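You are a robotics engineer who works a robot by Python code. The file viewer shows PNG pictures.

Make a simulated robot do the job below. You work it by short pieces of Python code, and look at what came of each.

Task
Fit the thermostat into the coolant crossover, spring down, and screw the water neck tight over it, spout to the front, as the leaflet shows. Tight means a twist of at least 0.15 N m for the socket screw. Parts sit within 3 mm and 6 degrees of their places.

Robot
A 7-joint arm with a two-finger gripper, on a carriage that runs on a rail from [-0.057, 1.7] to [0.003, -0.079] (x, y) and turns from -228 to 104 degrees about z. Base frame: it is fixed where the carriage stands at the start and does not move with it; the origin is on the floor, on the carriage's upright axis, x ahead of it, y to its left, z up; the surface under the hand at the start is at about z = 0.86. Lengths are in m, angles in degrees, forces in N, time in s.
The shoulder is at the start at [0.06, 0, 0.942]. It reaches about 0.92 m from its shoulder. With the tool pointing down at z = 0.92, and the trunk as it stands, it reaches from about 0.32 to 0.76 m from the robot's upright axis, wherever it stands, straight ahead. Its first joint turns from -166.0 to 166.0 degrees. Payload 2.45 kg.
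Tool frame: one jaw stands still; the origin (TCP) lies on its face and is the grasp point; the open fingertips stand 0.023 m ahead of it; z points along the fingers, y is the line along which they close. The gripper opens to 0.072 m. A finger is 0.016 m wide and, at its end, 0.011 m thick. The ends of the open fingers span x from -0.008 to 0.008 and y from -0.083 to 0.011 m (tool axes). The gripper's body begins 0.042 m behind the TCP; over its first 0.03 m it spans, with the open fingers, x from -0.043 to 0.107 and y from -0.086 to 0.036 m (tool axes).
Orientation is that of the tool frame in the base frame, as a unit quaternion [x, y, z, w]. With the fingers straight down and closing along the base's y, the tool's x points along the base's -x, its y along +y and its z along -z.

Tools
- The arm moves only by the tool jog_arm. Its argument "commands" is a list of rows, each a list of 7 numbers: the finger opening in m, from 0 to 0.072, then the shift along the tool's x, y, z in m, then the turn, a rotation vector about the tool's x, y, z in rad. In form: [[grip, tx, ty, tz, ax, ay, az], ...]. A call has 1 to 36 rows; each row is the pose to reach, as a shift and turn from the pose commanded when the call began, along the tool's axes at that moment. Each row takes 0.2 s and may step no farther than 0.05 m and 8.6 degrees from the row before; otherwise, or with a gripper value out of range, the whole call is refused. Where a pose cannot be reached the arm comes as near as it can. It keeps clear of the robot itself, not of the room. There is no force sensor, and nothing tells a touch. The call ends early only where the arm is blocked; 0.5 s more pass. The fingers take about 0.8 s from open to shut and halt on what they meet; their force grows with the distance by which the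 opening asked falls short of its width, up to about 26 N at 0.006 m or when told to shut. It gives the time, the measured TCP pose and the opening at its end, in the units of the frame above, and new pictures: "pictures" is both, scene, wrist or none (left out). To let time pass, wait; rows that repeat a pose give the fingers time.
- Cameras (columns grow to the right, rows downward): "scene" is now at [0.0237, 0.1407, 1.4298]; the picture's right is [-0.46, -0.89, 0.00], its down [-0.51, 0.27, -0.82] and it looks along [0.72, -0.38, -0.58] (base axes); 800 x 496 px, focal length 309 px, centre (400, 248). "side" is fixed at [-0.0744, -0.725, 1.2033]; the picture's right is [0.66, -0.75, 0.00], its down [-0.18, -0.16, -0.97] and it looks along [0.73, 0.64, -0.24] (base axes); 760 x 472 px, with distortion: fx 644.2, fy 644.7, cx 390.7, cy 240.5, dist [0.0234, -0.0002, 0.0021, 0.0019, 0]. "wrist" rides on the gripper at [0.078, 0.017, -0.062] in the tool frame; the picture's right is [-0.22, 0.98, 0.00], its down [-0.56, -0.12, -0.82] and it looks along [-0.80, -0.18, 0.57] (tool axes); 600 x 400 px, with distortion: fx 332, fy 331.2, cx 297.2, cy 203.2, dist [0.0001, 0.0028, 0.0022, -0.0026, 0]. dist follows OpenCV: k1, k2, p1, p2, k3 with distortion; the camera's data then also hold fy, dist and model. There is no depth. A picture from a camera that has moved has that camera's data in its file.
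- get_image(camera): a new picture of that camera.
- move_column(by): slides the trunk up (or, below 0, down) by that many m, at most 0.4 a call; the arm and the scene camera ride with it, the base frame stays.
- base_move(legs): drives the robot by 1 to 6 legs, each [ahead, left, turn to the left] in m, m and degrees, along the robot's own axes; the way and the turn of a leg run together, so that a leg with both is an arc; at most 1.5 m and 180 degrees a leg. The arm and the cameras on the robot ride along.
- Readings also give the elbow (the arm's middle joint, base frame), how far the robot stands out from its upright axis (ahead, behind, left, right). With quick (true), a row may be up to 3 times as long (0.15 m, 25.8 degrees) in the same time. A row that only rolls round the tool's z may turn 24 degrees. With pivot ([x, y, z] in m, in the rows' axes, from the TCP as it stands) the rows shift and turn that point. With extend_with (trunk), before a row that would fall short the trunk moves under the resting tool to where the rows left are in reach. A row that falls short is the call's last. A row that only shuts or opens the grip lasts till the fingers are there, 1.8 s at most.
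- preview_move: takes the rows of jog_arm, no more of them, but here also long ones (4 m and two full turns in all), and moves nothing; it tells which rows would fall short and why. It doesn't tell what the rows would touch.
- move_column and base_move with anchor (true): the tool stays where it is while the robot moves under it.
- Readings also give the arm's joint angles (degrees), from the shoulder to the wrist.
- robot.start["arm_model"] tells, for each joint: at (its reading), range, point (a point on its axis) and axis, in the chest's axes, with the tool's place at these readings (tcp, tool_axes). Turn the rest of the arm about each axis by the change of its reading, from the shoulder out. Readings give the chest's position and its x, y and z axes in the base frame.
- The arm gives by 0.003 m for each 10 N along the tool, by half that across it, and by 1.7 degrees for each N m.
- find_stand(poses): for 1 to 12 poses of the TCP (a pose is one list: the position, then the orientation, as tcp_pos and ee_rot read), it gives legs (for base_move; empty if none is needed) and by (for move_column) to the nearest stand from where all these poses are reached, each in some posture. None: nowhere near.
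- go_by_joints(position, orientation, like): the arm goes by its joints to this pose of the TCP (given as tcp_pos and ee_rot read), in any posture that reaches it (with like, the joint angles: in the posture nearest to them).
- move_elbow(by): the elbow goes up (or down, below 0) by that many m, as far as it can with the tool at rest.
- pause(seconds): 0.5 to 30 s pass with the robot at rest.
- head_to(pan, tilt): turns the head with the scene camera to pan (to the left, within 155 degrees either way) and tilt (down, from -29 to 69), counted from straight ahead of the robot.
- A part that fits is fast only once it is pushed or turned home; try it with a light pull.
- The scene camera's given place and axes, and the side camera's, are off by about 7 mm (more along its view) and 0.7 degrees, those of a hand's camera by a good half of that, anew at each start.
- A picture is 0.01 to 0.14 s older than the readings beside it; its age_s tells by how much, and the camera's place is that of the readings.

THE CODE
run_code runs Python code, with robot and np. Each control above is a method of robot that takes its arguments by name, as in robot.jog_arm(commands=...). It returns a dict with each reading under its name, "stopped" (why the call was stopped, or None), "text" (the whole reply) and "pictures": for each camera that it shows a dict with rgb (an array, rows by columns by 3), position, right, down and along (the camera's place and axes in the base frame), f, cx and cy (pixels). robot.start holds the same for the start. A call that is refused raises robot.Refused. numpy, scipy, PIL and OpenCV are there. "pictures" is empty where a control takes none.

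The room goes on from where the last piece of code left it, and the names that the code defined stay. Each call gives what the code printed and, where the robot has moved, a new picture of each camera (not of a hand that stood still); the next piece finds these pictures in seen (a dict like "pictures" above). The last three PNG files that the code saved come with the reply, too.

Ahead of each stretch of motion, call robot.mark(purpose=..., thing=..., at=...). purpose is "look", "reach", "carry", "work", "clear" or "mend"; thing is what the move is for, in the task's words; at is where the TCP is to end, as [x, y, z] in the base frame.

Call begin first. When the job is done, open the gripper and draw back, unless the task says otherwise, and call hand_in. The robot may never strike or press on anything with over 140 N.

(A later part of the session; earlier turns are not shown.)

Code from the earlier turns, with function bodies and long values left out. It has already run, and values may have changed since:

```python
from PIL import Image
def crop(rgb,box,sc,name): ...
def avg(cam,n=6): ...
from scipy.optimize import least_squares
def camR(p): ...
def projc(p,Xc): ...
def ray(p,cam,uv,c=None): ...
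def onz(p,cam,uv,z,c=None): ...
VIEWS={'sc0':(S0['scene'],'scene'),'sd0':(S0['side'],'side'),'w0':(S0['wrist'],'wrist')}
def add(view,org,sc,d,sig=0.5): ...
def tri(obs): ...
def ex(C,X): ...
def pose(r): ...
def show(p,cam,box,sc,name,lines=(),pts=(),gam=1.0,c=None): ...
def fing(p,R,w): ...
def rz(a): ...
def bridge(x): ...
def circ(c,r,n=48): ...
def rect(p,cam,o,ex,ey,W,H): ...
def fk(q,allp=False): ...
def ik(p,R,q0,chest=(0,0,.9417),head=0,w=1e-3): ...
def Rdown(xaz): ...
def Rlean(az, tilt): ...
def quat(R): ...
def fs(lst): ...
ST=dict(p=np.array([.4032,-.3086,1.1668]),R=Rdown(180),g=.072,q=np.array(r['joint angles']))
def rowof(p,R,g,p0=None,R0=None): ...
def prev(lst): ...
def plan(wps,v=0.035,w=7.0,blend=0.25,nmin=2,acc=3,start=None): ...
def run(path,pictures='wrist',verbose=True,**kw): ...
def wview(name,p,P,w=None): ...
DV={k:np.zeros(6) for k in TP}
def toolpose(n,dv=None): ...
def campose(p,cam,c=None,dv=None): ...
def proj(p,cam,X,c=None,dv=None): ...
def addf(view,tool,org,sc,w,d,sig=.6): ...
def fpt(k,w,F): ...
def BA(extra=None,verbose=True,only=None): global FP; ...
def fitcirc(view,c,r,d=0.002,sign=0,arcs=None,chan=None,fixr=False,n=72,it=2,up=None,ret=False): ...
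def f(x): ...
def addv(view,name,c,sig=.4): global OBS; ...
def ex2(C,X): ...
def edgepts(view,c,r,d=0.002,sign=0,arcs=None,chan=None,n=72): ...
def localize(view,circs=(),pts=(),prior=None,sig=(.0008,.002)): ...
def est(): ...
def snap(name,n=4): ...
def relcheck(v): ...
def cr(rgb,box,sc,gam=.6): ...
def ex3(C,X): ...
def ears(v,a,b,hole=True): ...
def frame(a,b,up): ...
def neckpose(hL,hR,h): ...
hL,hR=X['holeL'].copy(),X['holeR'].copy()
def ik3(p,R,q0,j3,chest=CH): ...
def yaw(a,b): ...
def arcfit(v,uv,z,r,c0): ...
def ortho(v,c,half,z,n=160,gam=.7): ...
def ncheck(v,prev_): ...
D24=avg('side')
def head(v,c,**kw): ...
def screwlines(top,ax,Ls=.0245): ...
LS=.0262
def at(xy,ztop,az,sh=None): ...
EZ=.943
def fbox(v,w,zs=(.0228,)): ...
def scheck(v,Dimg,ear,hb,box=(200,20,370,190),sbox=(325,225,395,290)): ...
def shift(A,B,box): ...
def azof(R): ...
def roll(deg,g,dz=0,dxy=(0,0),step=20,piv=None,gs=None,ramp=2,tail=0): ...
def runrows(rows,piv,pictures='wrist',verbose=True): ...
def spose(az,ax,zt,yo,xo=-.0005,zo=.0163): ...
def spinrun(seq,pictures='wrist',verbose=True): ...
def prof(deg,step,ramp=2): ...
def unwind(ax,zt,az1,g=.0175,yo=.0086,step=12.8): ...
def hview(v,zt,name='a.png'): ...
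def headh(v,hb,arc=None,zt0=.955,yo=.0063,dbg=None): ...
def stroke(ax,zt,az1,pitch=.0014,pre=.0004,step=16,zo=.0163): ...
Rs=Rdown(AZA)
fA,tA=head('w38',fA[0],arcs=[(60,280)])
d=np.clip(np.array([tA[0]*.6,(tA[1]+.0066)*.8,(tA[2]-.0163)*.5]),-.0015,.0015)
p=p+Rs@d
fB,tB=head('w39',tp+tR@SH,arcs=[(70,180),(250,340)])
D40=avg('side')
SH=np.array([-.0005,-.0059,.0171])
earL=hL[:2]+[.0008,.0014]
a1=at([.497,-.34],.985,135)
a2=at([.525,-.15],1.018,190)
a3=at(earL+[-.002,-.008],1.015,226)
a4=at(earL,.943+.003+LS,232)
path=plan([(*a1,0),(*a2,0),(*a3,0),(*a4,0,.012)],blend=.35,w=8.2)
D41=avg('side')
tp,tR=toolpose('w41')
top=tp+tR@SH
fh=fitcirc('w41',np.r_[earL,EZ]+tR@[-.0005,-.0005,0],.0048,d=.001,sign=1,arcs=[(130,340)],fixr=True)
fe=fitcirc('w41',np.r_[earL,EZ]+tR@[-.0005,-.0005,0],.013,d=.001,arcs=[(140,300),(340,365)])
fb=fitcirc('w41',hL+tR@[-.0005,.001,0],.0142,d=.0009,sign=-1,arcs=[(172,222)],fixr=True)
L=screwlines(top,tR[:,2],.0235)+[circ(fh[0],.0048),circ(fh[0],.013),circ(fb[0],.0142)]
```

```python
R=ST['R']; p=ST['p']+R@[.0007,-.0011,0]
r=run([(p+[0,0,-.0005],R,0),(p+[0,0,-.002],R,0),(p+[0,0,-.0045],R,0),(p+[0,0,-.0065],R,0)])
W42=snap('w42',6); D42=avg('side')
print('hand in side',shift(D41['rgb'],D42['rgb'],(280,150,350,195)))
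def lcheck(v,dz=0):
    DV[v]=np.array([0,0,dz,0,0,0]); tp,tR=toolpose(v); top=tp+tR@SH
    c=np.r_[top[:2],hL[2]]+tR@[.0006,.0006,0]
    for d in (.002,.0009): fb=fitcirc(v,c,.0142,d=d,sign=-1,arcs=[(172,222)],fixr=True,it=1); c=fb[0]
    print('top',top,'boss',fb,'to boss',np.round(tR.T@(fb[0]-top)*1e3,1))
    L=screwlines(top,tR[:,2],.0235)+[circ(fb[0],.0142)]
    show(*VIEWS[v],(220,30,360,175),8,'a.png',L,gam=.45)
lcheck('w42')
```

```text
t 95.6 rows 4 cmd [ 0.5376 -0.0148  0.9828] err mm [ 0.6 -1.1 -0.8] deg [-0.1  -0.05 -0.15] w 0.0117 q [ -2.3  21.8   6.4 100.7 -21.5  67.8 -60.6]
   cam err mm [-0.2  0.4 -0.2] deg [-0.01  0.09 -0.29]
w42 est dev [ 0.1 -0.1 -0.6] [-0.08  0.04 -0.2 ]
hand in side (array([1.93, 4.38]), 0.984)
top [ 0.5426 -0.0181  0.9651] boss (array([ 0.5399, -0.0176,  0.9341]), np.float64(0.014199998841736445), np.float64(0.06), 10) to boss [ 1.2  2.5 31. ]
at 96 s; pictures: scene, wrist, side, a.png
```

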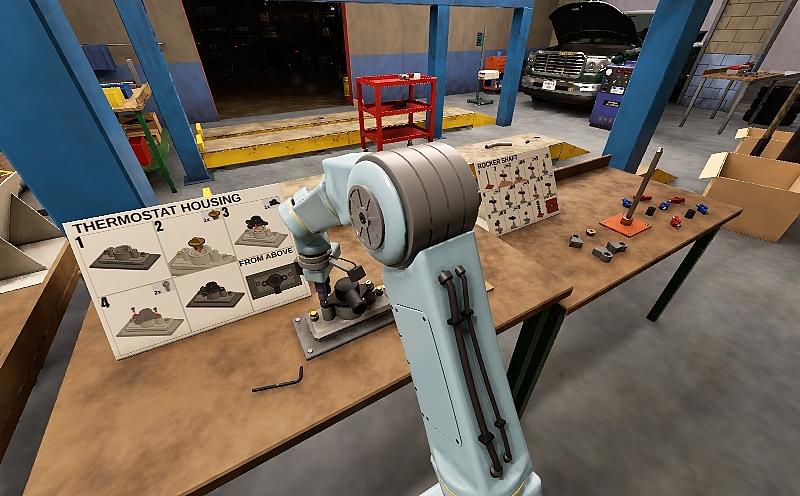

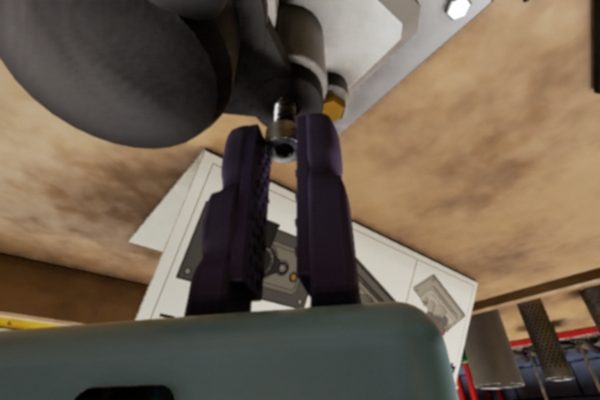

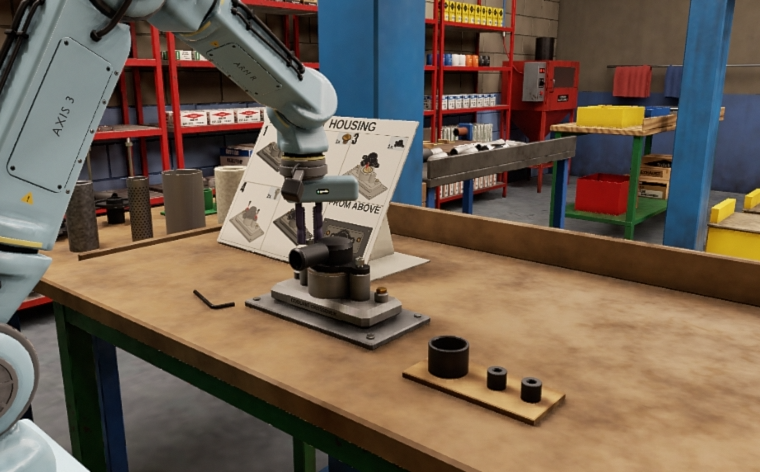

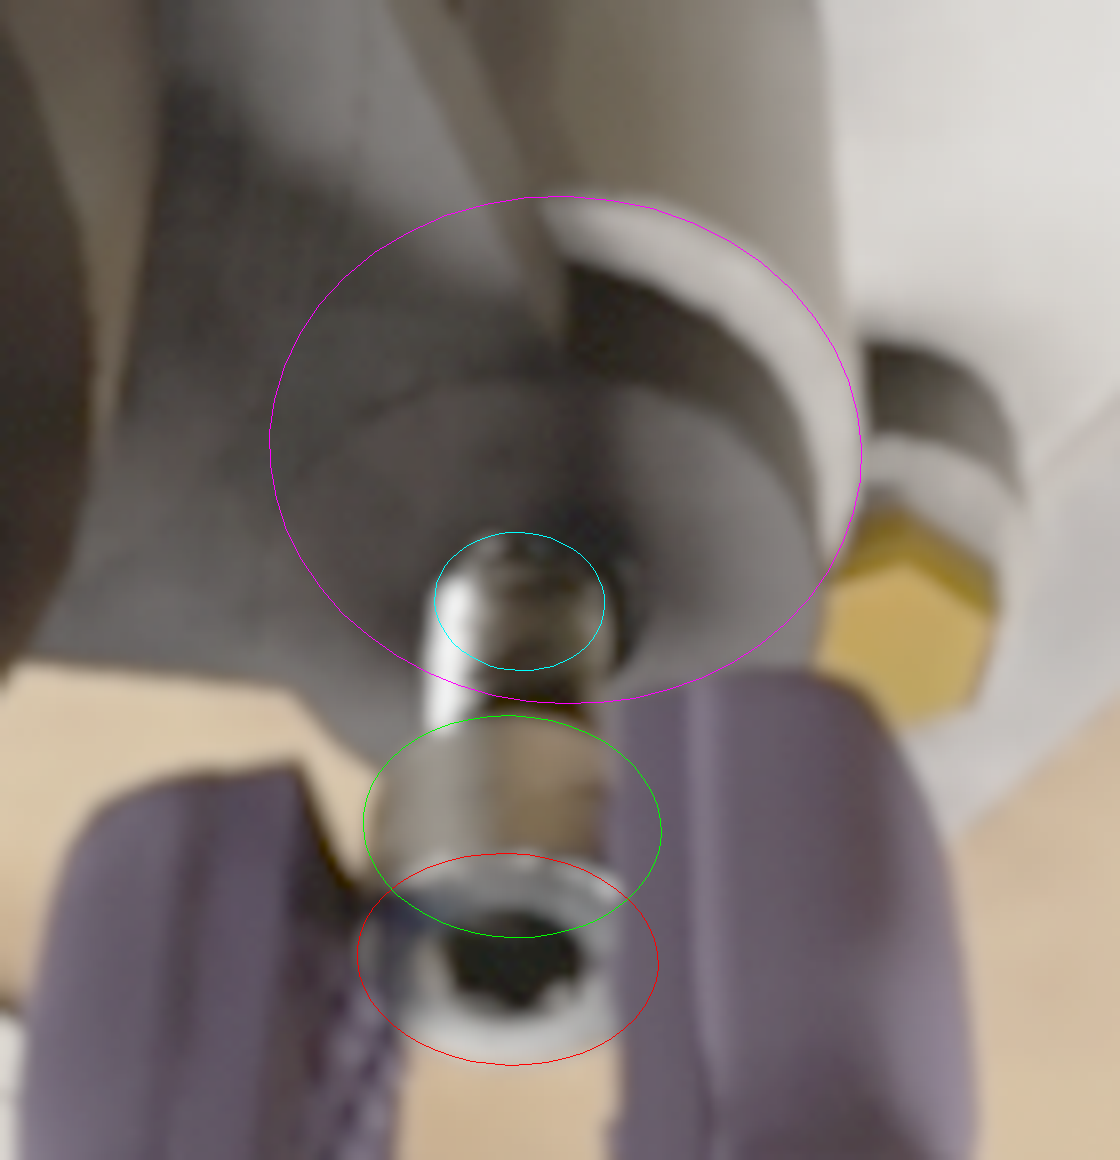

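```python
p=ST['p']+R@[.001,.0019,0]
r=run([(ST['p']*.5+p*.5+[0,0,-.001],R,0),(p+[0,0,-.002],R,0),(p+[0,0,-.003],R,0)])
W43=snap('w43',6); D43=avg('side')
print('hand in side',shift(D42['rgb'],D43['rgb'],(280,155,350,200)),'spout',shift(D24['rgb'],D43['rgb'],(284,250,304,272)))
lcheck('w43')
```

```text
t 96.6 rows 3 cmd [ 0.5355 -0.0144  0.9798] err mm [ 0.2 -0.1  1.3] deg [-0.1  -0.05 -0.15] w 0.0117 q [ -2.3  21.5   6.5 101.6 -21.3  67.  -60.3]
   cam err mm [-0.6  1.   1.7] deg [-0.1   0.19 -0.15]
w43 est dev [-0.6  0.5  1. ] [-0.11  0.05 -0.12]
hand in side (array([-1.89,  2.22]), 0.985) spout (array([0.39, 0.14]), 0.994)
top [ 0.5398 -0.0172  0.9637] boss (array([ 0.5383, -0.0181,  0.9341]), np.float64(0.014200000099597803), np.float64(0.07), 3) to boss [ 1.6  0.6 29.6]
at 97 s; pictures: scene, wrist, side, a.png
```

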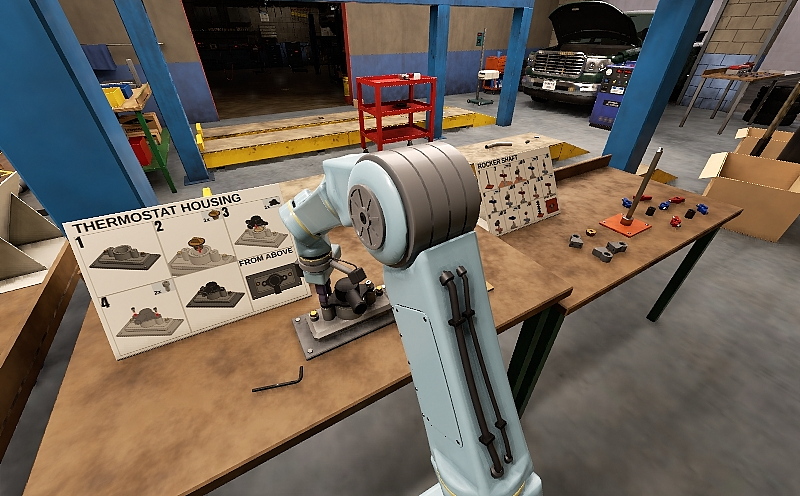

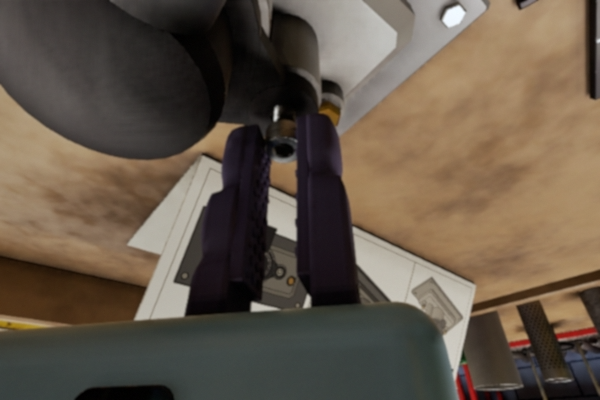

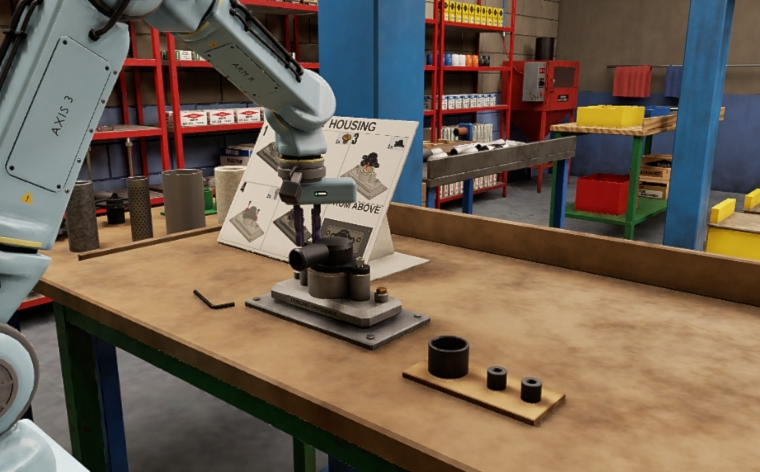

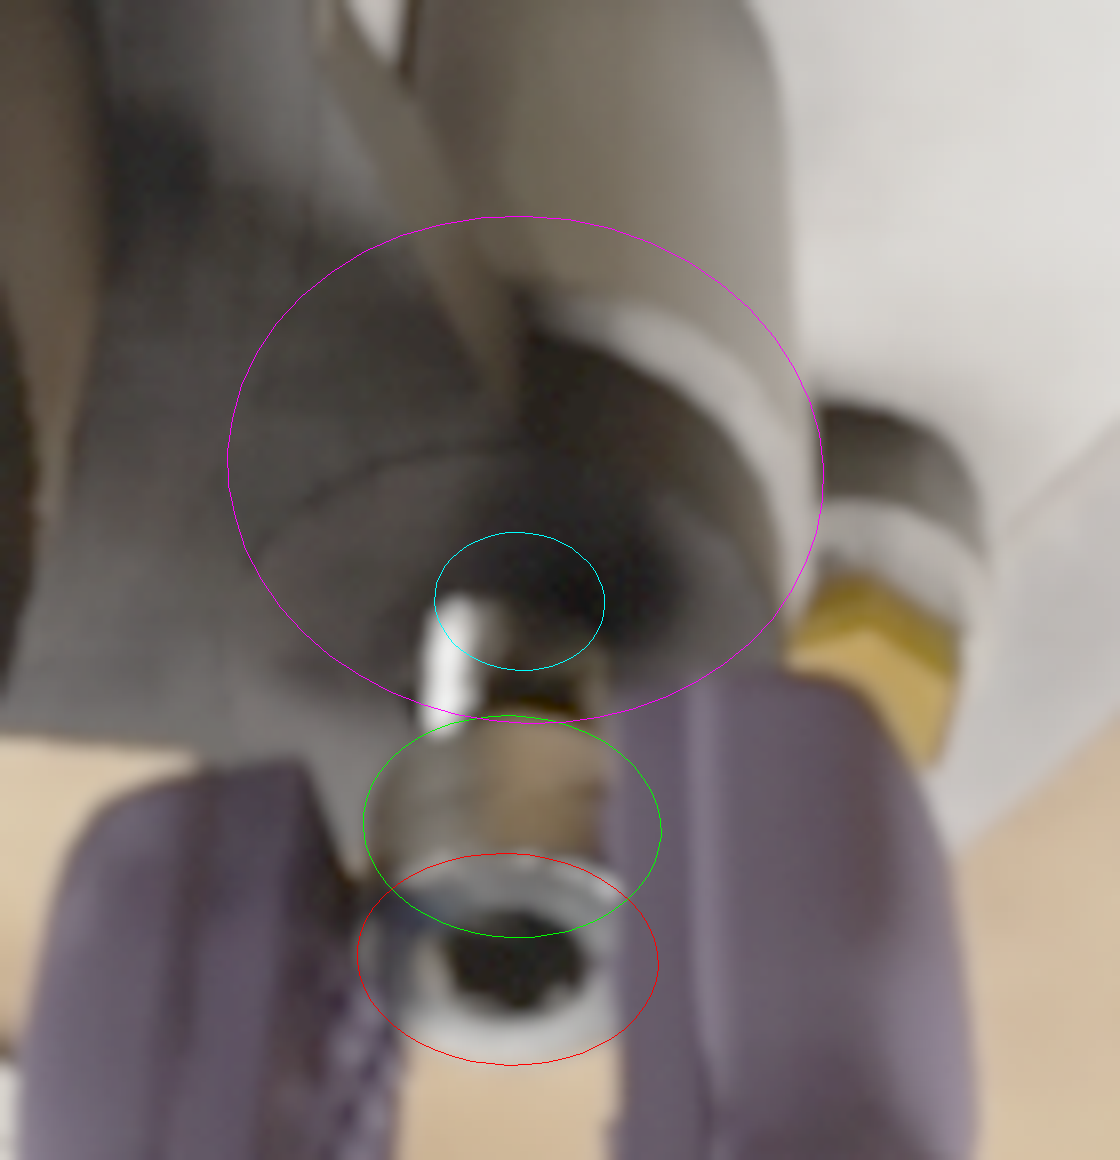

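```python
snap('w44',8); D44=avg('side',8)
p=VIEWS['w44'][0]
cr(p['rgb'],(200,20,380,190),7,gam=.45).save('a.png')
Image.fromarray(p['rgb']).resize((1200,800),Image.BICUBIC).save('b.png')
cr(D44['rgb'],(270,200,420,310),8,gam=.6).save('c.png')
```

```text
w44 est dev [-0.6  0.5  1. ] [-0.11  0.05 -0.12]
at 97 s; pictures: a.png, b.png, c.png
```

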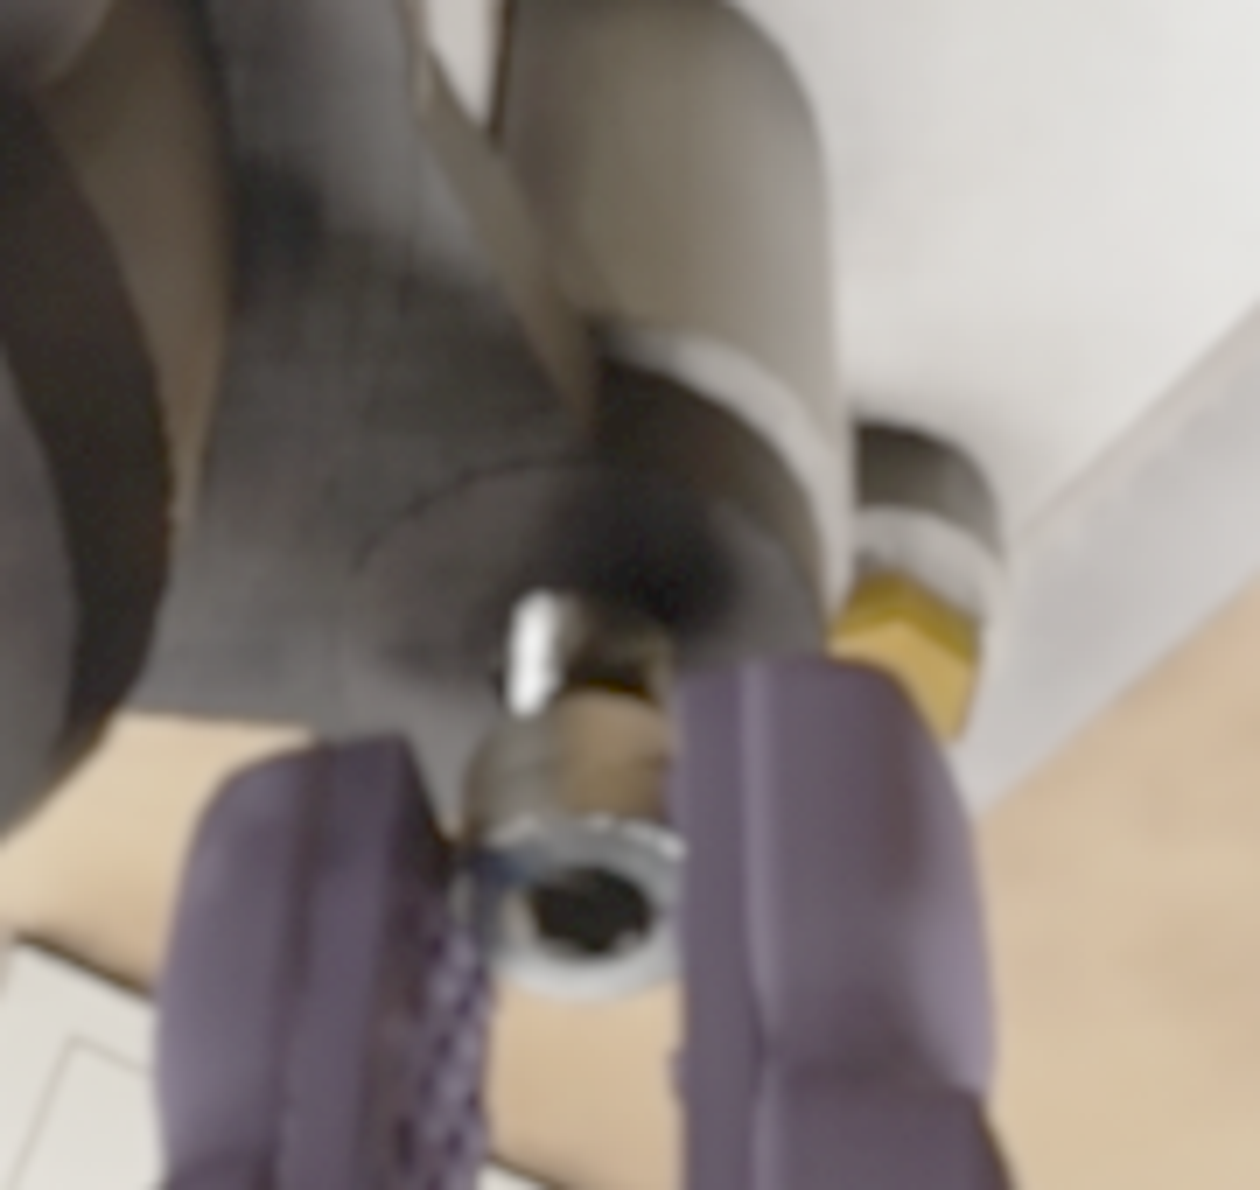

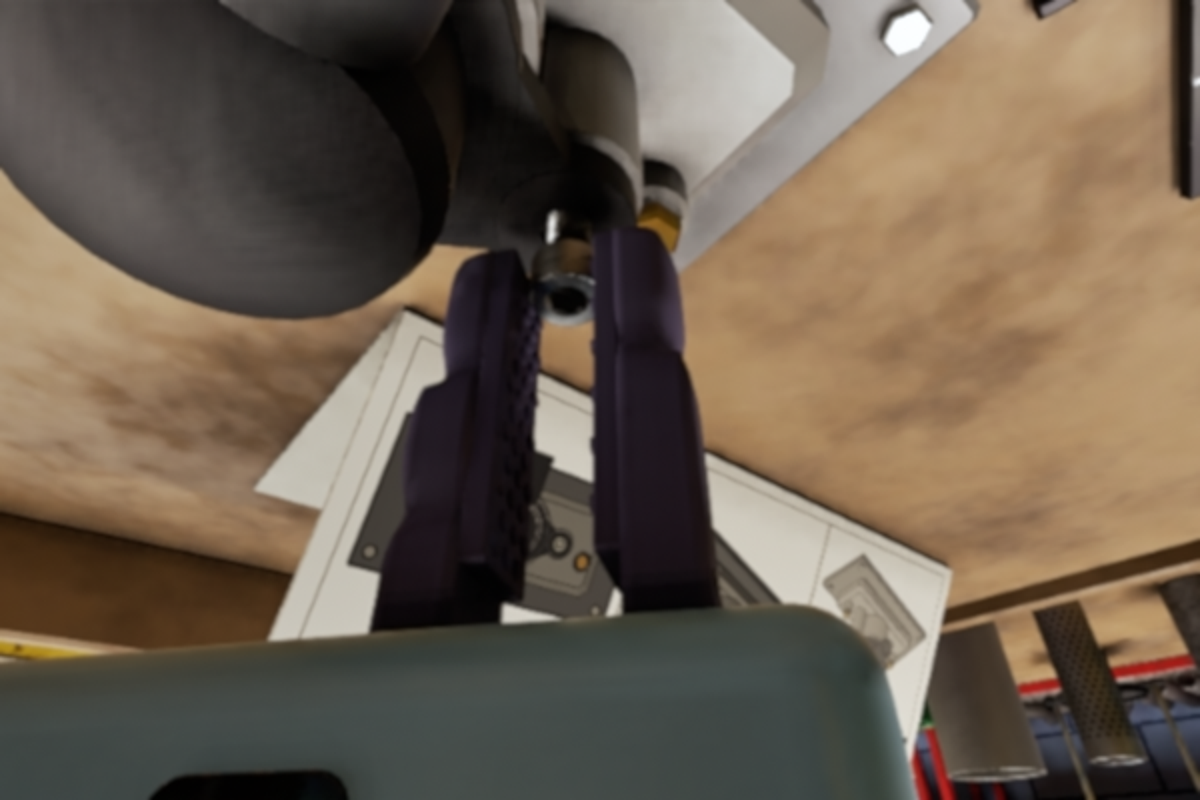

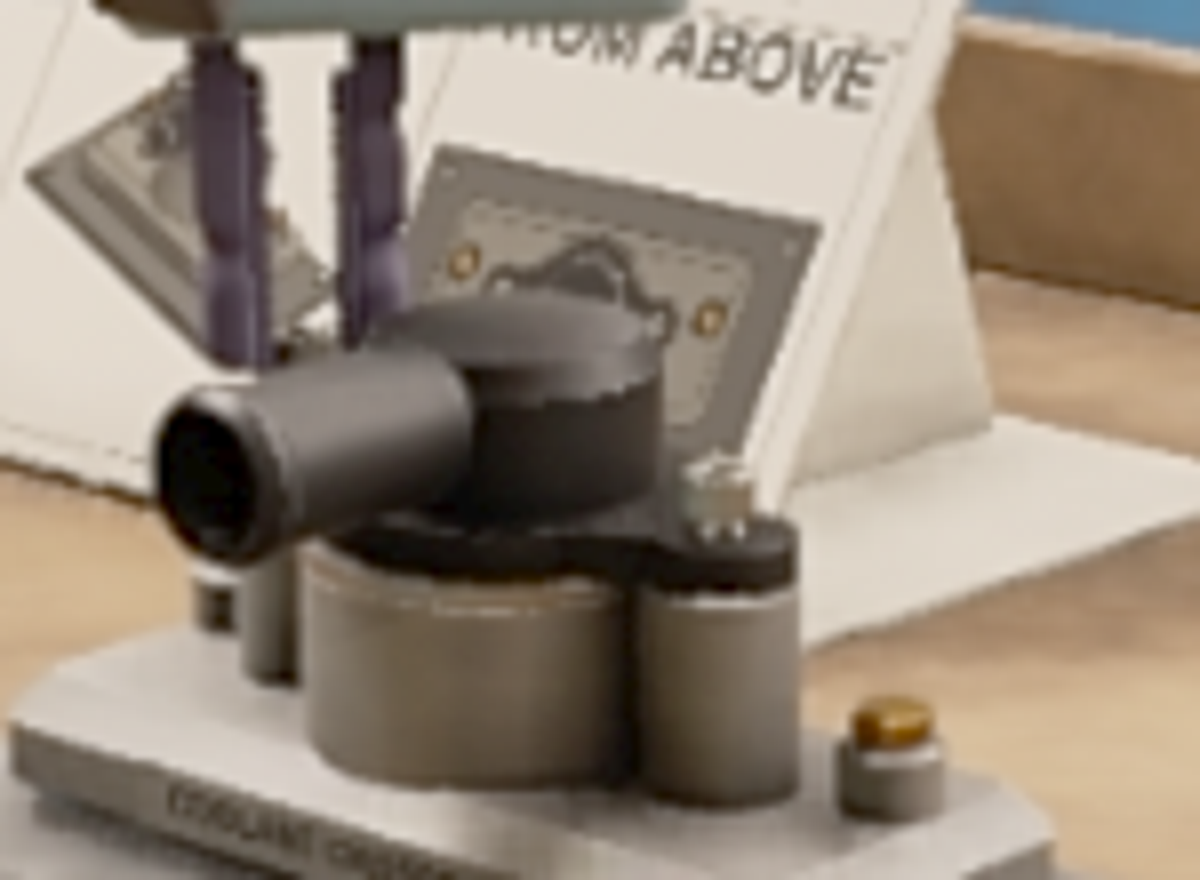

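```python
v='w44'
for dz in (0,-.0015):
    DV[v]=np.array([0,0,dz,0,0,0]); tp,tR=toolpose(v); top=tp+tR@SH
    p,cam=VIEWS[v]
    # hand points for the rim
    P=np.array([(660,338),(720,347),(770,375),(810,412)])/7+[200,20]
    Q=np.array([(620,352),(700,390),(760,440),(800,500),(815,560)])/7+[200,20]
    Pw=np.array([onz(p,cam,u,hL[2]) for u in P]).reshape(-1,3); Qw=np.array([onz(p,cam,u,hL[2]) for u in Q]).reshape(-1,3)
    def cf(W,r):
        so=least_squares(lambda x:(np.linalg.norm(W[:,:2]-x,axis=1)-r)*1e3,top[:2],x_scale=.001); return np.r_[so.x,hL[2]],np.round(so.fun,2)
    cb,e1=cf(Pw,.0142); ce,e2=cf(Qw,.0132)
    print(dz,'top',top,'boss',cb,e1,np.round(tR.T@(cb-top)*1e3,1),'ear',ce,e2,np.round(tR.T@(ce-top)*1e3,1))
    c=cb
    for d in (.0008,.0006): fb=fitcirc(v,c,.0142,d=d,sign=-1,arcs=[(172,222)],fixr=True,it=1); c=fb[0]
    c=ce
    for d in (.0008,.0006): fe=fitcirc(v,c,.0132,d=d,sign=1,arcs=[(150,222)],fixr=True,it=1); c=fe[0]
    print('  fit boss',fb,np.round(tR.T@(fb[0]-top)*1e3,1),'ear',fe,np.round(tR.T@(fe[0]-top)*1e3,1))
L=screwlines(top,tR[:,2],.0235)+[circ(fb[0],.0142),circ(fe[0],.0132),circ(np.r_[fe[0][:2],EZ],.0132),circ(np.r_[fb[0][:2],.895],.0142)]
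show(*VIEWS[v],(220,5,360,175),7,'a.png',L,gam=.45)
```

```text
0 top [ 0.5398 -0.0172  0.9637] boss [ 0.5408 -0.015   0.9341] [-0.18  0.22  0.08 -0.13] [-2.5  0.6 29.6] ear [ 0.5425 -0.0167  0.9341] [ 0.31 -0.17 -0.25 -0.04  0.26] [-2.1 -1.8 29.6]
  fit boss (array([ 0.5408, -0.0155,  0.9341]), np.float64(0.014199998932770378), np.float64(0.068), 8) [-2.   0.2 29.6] ear (array([ 0.5423, -0.0161,  0.9341]), np.float64(0.013200002436443488), np.float64(0.051), 14) [-2.5 -1.3 29.6]
-0.0015 top [ 0.5398 -0.0172  0.9622] boss [ 0.5401 -0.0157  0.9341] [-0.18  0.22  0.08 -0.13] [-1.5  0.7 28.1] ear [ 0.5417 -0.0174  0.9341] [ 0.29 -0.16 -0.23 -0.03  0.23] [-1.1 -1.7 28.1]
  fit boss (array([ 0.5401, -0.0162,  0.9341]), np.float64(0.014199998893440733), np.float64(0.073), 8) [-1.1  0.4 28.1] ear (array([ 0.5415, -0.0167,  0.9341]), np.float64(0.013200001566925176), np.float64(0.042), 14) [-1.5 -1.1 28.1]
at 97 s; pictures: a.png
```

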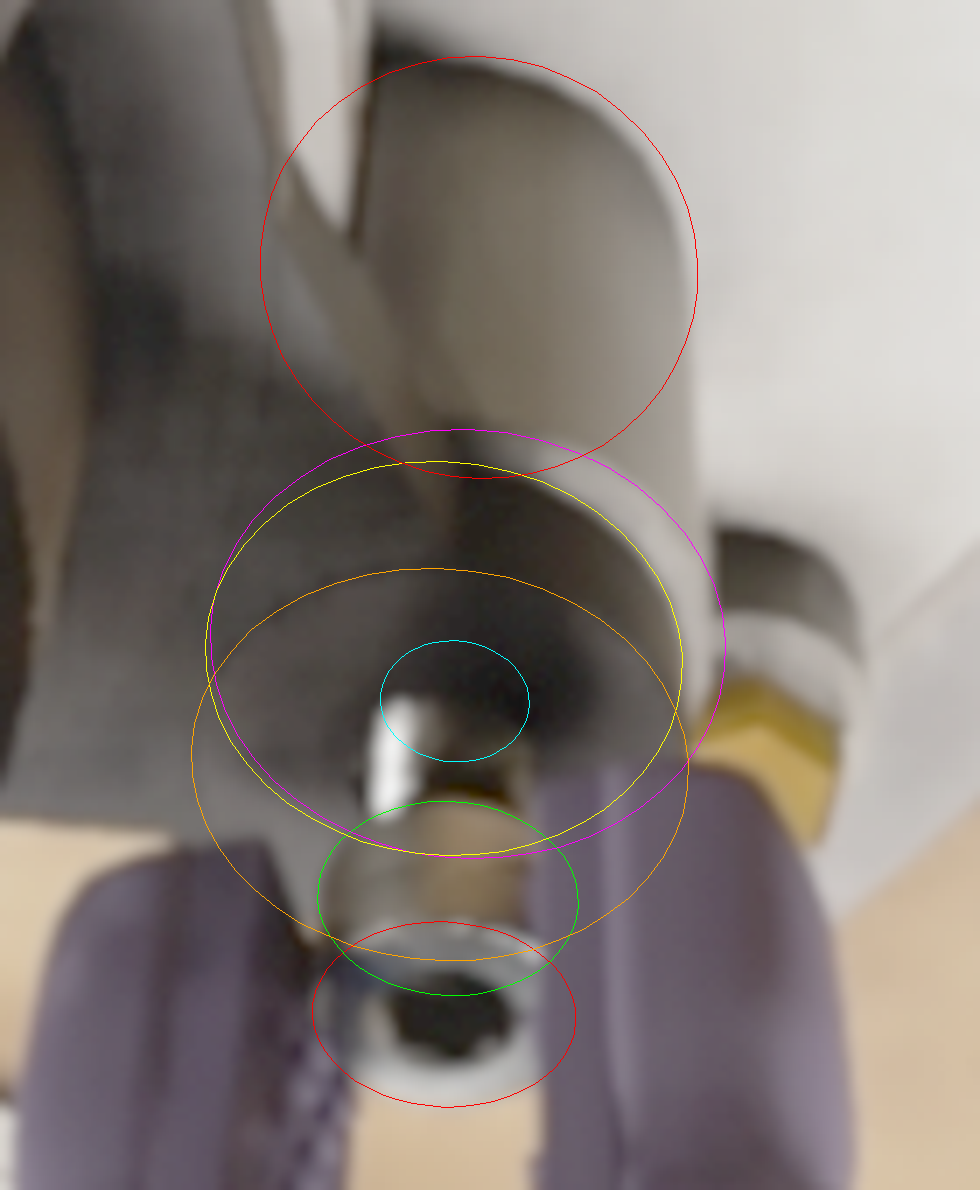

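```python
top=ST['p']+ST['R']@SH
AXL=top[:2]+(ST['R']@np.array([-.0005,.0003,0]))[:2]
p1,R1=at(AXL,.9563,232)
print(top,AXL,p1)
robot.mark(purpose='carry',thing='socket screw',at=[float(v) for v in p1])
r=run(plan([(p1,R1,0)],v=.002,acc=2))
snap('w45',6); D45=avg('side',6)
print('hand',shift(D44['rgb'],D45['rgb'],(291,205,324,242)),'spout',shift(D44['rgb'],D45['rgb'],(284,250,308,272)))
cr(VIEWS['w45'][0]['rgb'],(200,20,380,190),7,gam=.45).save('a.png')
cr(D45['rgb'],(270,200,420,310),8,gam=.6).save('c.png')
```

```text
[ 0.5404 -0.0176  0.9627] [ 0.5405 -0.0171] [ 0.5355 -0.0138  0.9734]
t 97.9 rows 5 cmd [ 0.5355 -0.0138  0.9734] err mm [ 1.3 -2.3  1.9] deg [-0.21 -0.1  -0.3 ] w 0.0117 q [ -2.4  22.    6.4 101.9 -21.2  66.1 -59.7]
   cam err mm [0.3 0.1 2.6] deg [-0.16 -0.   -0.21]
w45 est dev [ 0.4 -0.9  1.8] [-0.21 -0.02 -0.25]
hand (array([0.39, 2.08]), 0.896) spout (array([0.01, 0.03]), 0.998)
at 98 s; pictures: scene, wrist, side, a.png, c.png
```

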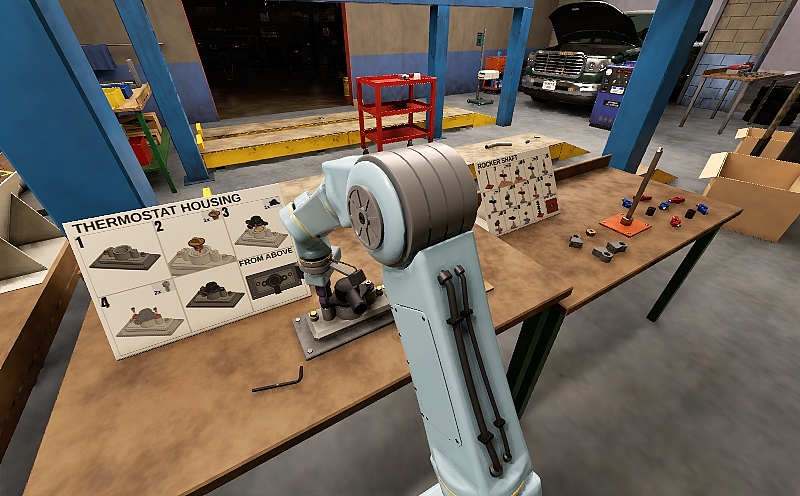

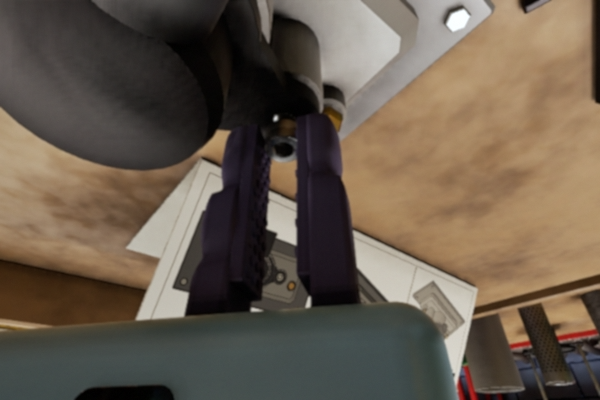

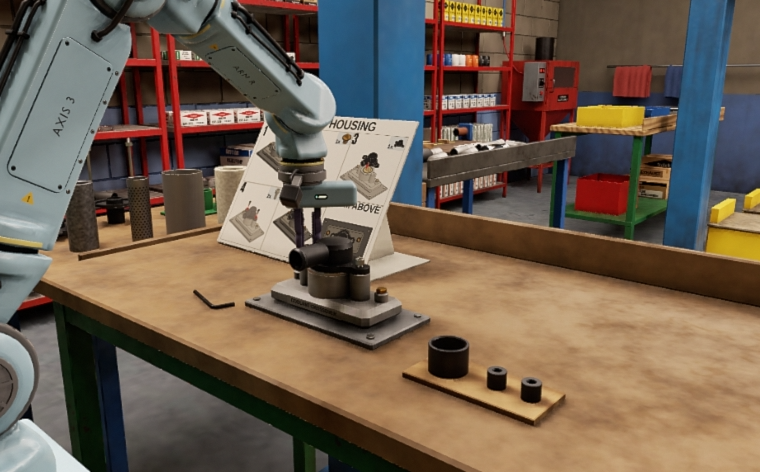

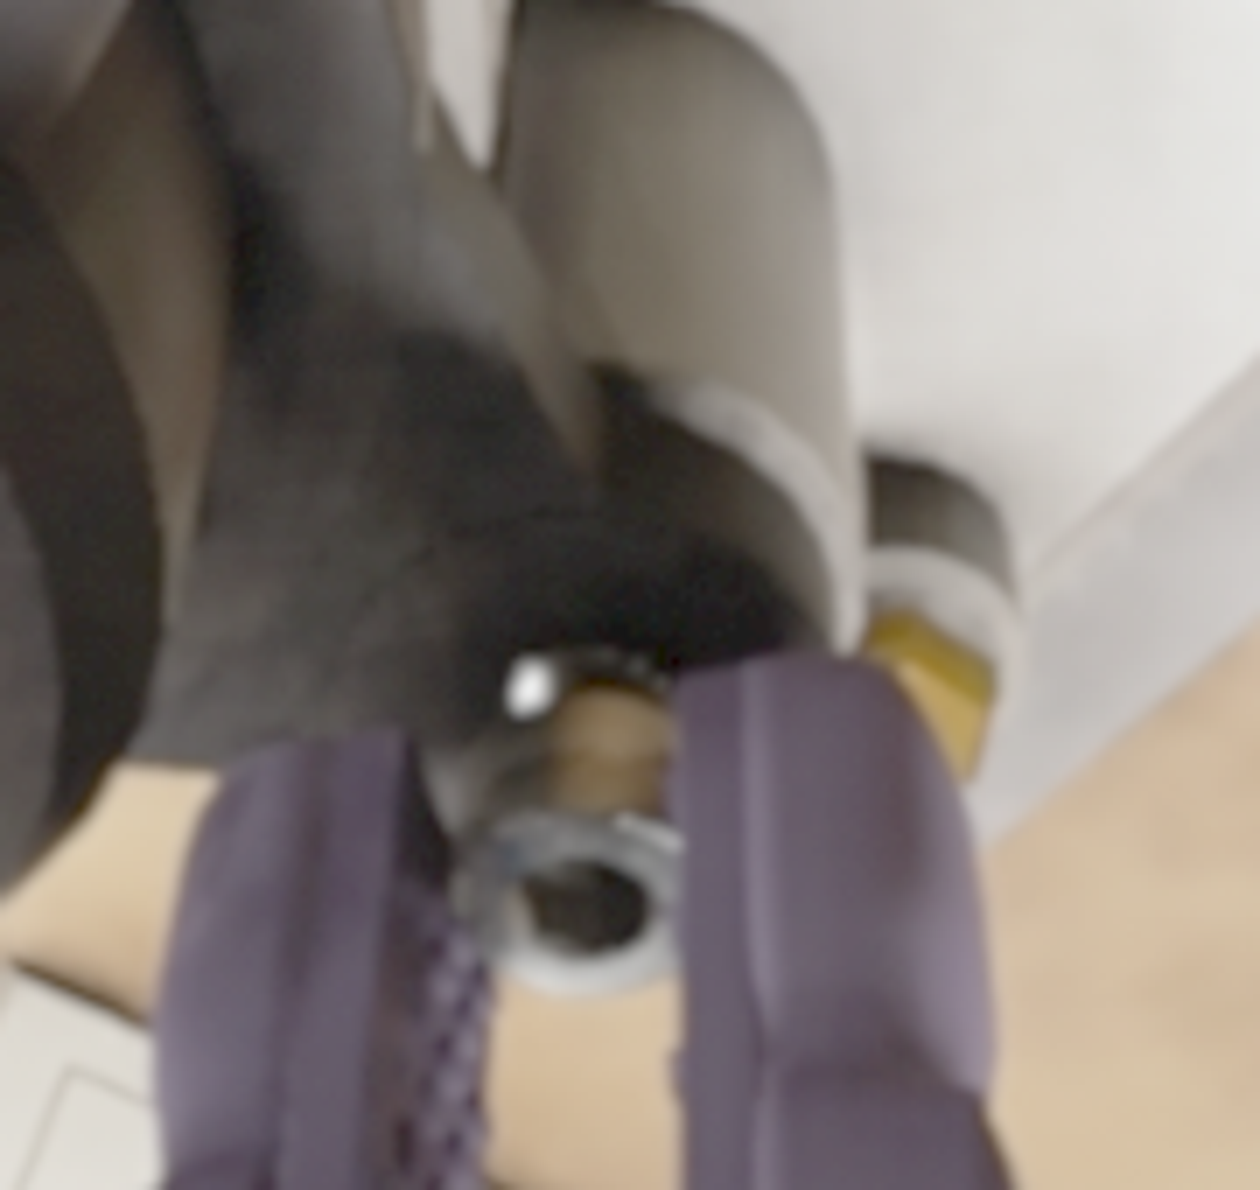

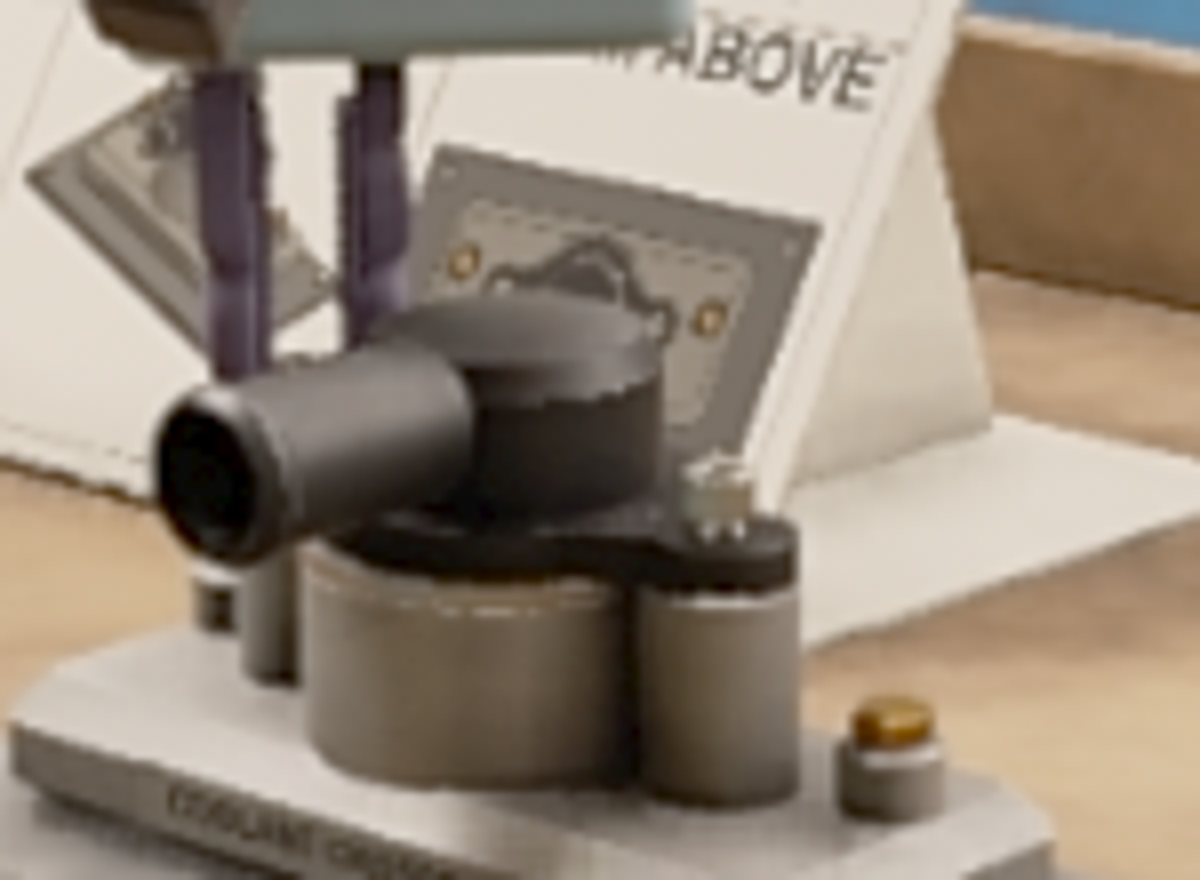

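```python
print(shift(D44['rgb'],D45['rgb'],(286,172,322,204)), shift(D44['rgb'],D45['rgb'],(300,182,350,204)))
def lfit(v,dz=0,off=(-.001,.0004),name='a.png'):
    DV[v]=np.array([0,0,dz,0,0,0]); tp,tR=toolpose(v); top=tp+tR@SH
    c=np.r_[top[:2],hL[2]]+tR@[off[0],off[1],0]
    for d in (.001,.0006): fb=fitcirc(v,c,.0142,d=d,sign=-1,arcs=[(172,215)],fixr=True,it=1); c=fb[0]
    c=c+[.0013,-.0006,0]
    for d in (.001,.0006): fe=fitcirc(v,c,.0132,d=d,sign=1,arcs=[(150,215)],fixr=True,it=1); c=fe[0]
    print('top',top,'boss',fb[0],fb[2:],np.round(tR.T@(fb[0]-top)*1e3,1),'ear',fe[0],fe[2:],np.round(tR.T@(fe[0]-top)*1e3,1))
    L=screwlines(top,tR[:,2],.0235)+[circ(fb[0],.0142),circ(fe[0],.0132),circ(np.r_[fe[0][:2],EZ],.0132),circ(np.r_[fb[0][:2],.895],.0142)]
    if name: show(*VIEWS[v],(220,5,360,175),7,name,L,gam=.45)
lfit('w45',0)
print(shift(VIEWS['w44'][0]['rgb'],VIEWS['w45'][0]['rgb'],(270,138,296,160)))
```

```text
(array([0.31, 3.28]), 0.972) (array([ 2.69, -0.74]), 0.566)
top [ 0.5409 -0.018   0.9581] boss [ 0.5408 -0.0179  0.9341] (np.float64(0.039), 4) [-0.1  0.1 24. ] ear [ 0.5423 -0.0174  0.9341] (np.float64(0.075), 12) [-1.4 -0.7 24. ]
(array([-0.03, -0.61]), 0.979)
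at 98 s; pictures: a.png
```

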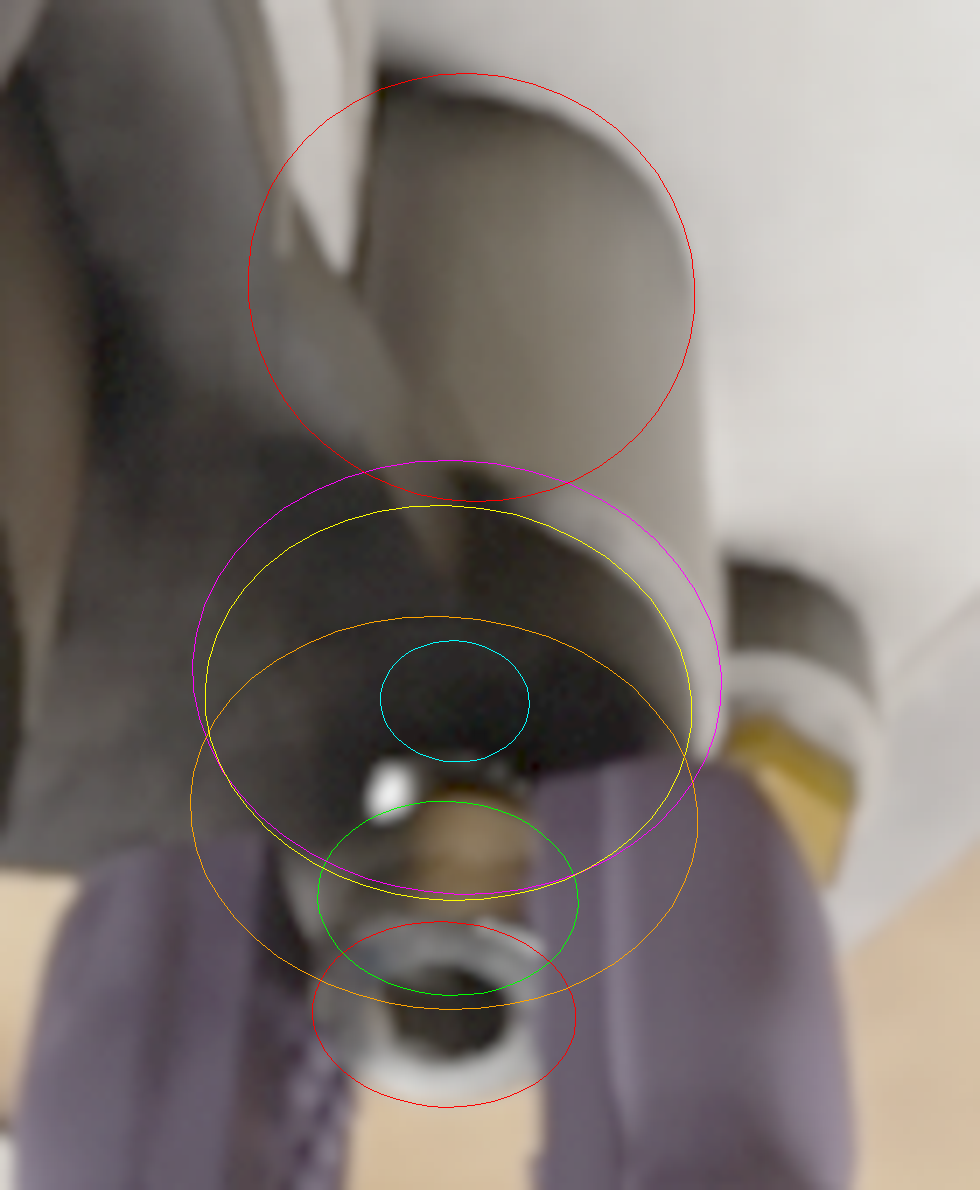

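```python
AXL0=AXL.copy(); AXL=np.array([.5411,-.0177])
a0,a1=232.,-50.
seq=[(a0+(a1-a0)*f,AXL0+(AXL-AXL0)*min(1,3*f),.9563-.0014*(a0-a1)/360*f,.0059,0.0,.0171) for f in prof(a0-a1,16)]
robot.mark(purpose='work',thing='socket screw',at=[float(v) for v in spose(*seq[-1][:4],zo=.0171)[0]])
r=spinrun(seq)
snap('w46',6); D46=avg('side',6)
print('spout',shift(D45['rgb'],D46['rgb'],(284,250,308,272)))
cr(VIEWS['w46'][0]['rgb'],(200,20,380,190),7,gam=.45).save('a.png')
cr(D46['rgb'],(270,200,420,310),8,gam=.6).save('c.png')
```

```text
t 102.1 rows 19 az -50.0 zt 0.9552 dev [-1.  -0.3  1.7] [ 0.14 -0.08 -0.21] w 0.0117 q [-54.5  44.8 -78.1 102.1  20.9  86.9 169. ]
w46 est dev [-1.  -0.3  1.7] [ 0.14 -0.08 -0.21]
spout (array([ 0.09, -0.05]), 0.988)
at 102 s; pictures: scene, wrist, side, a.png, c.png
```

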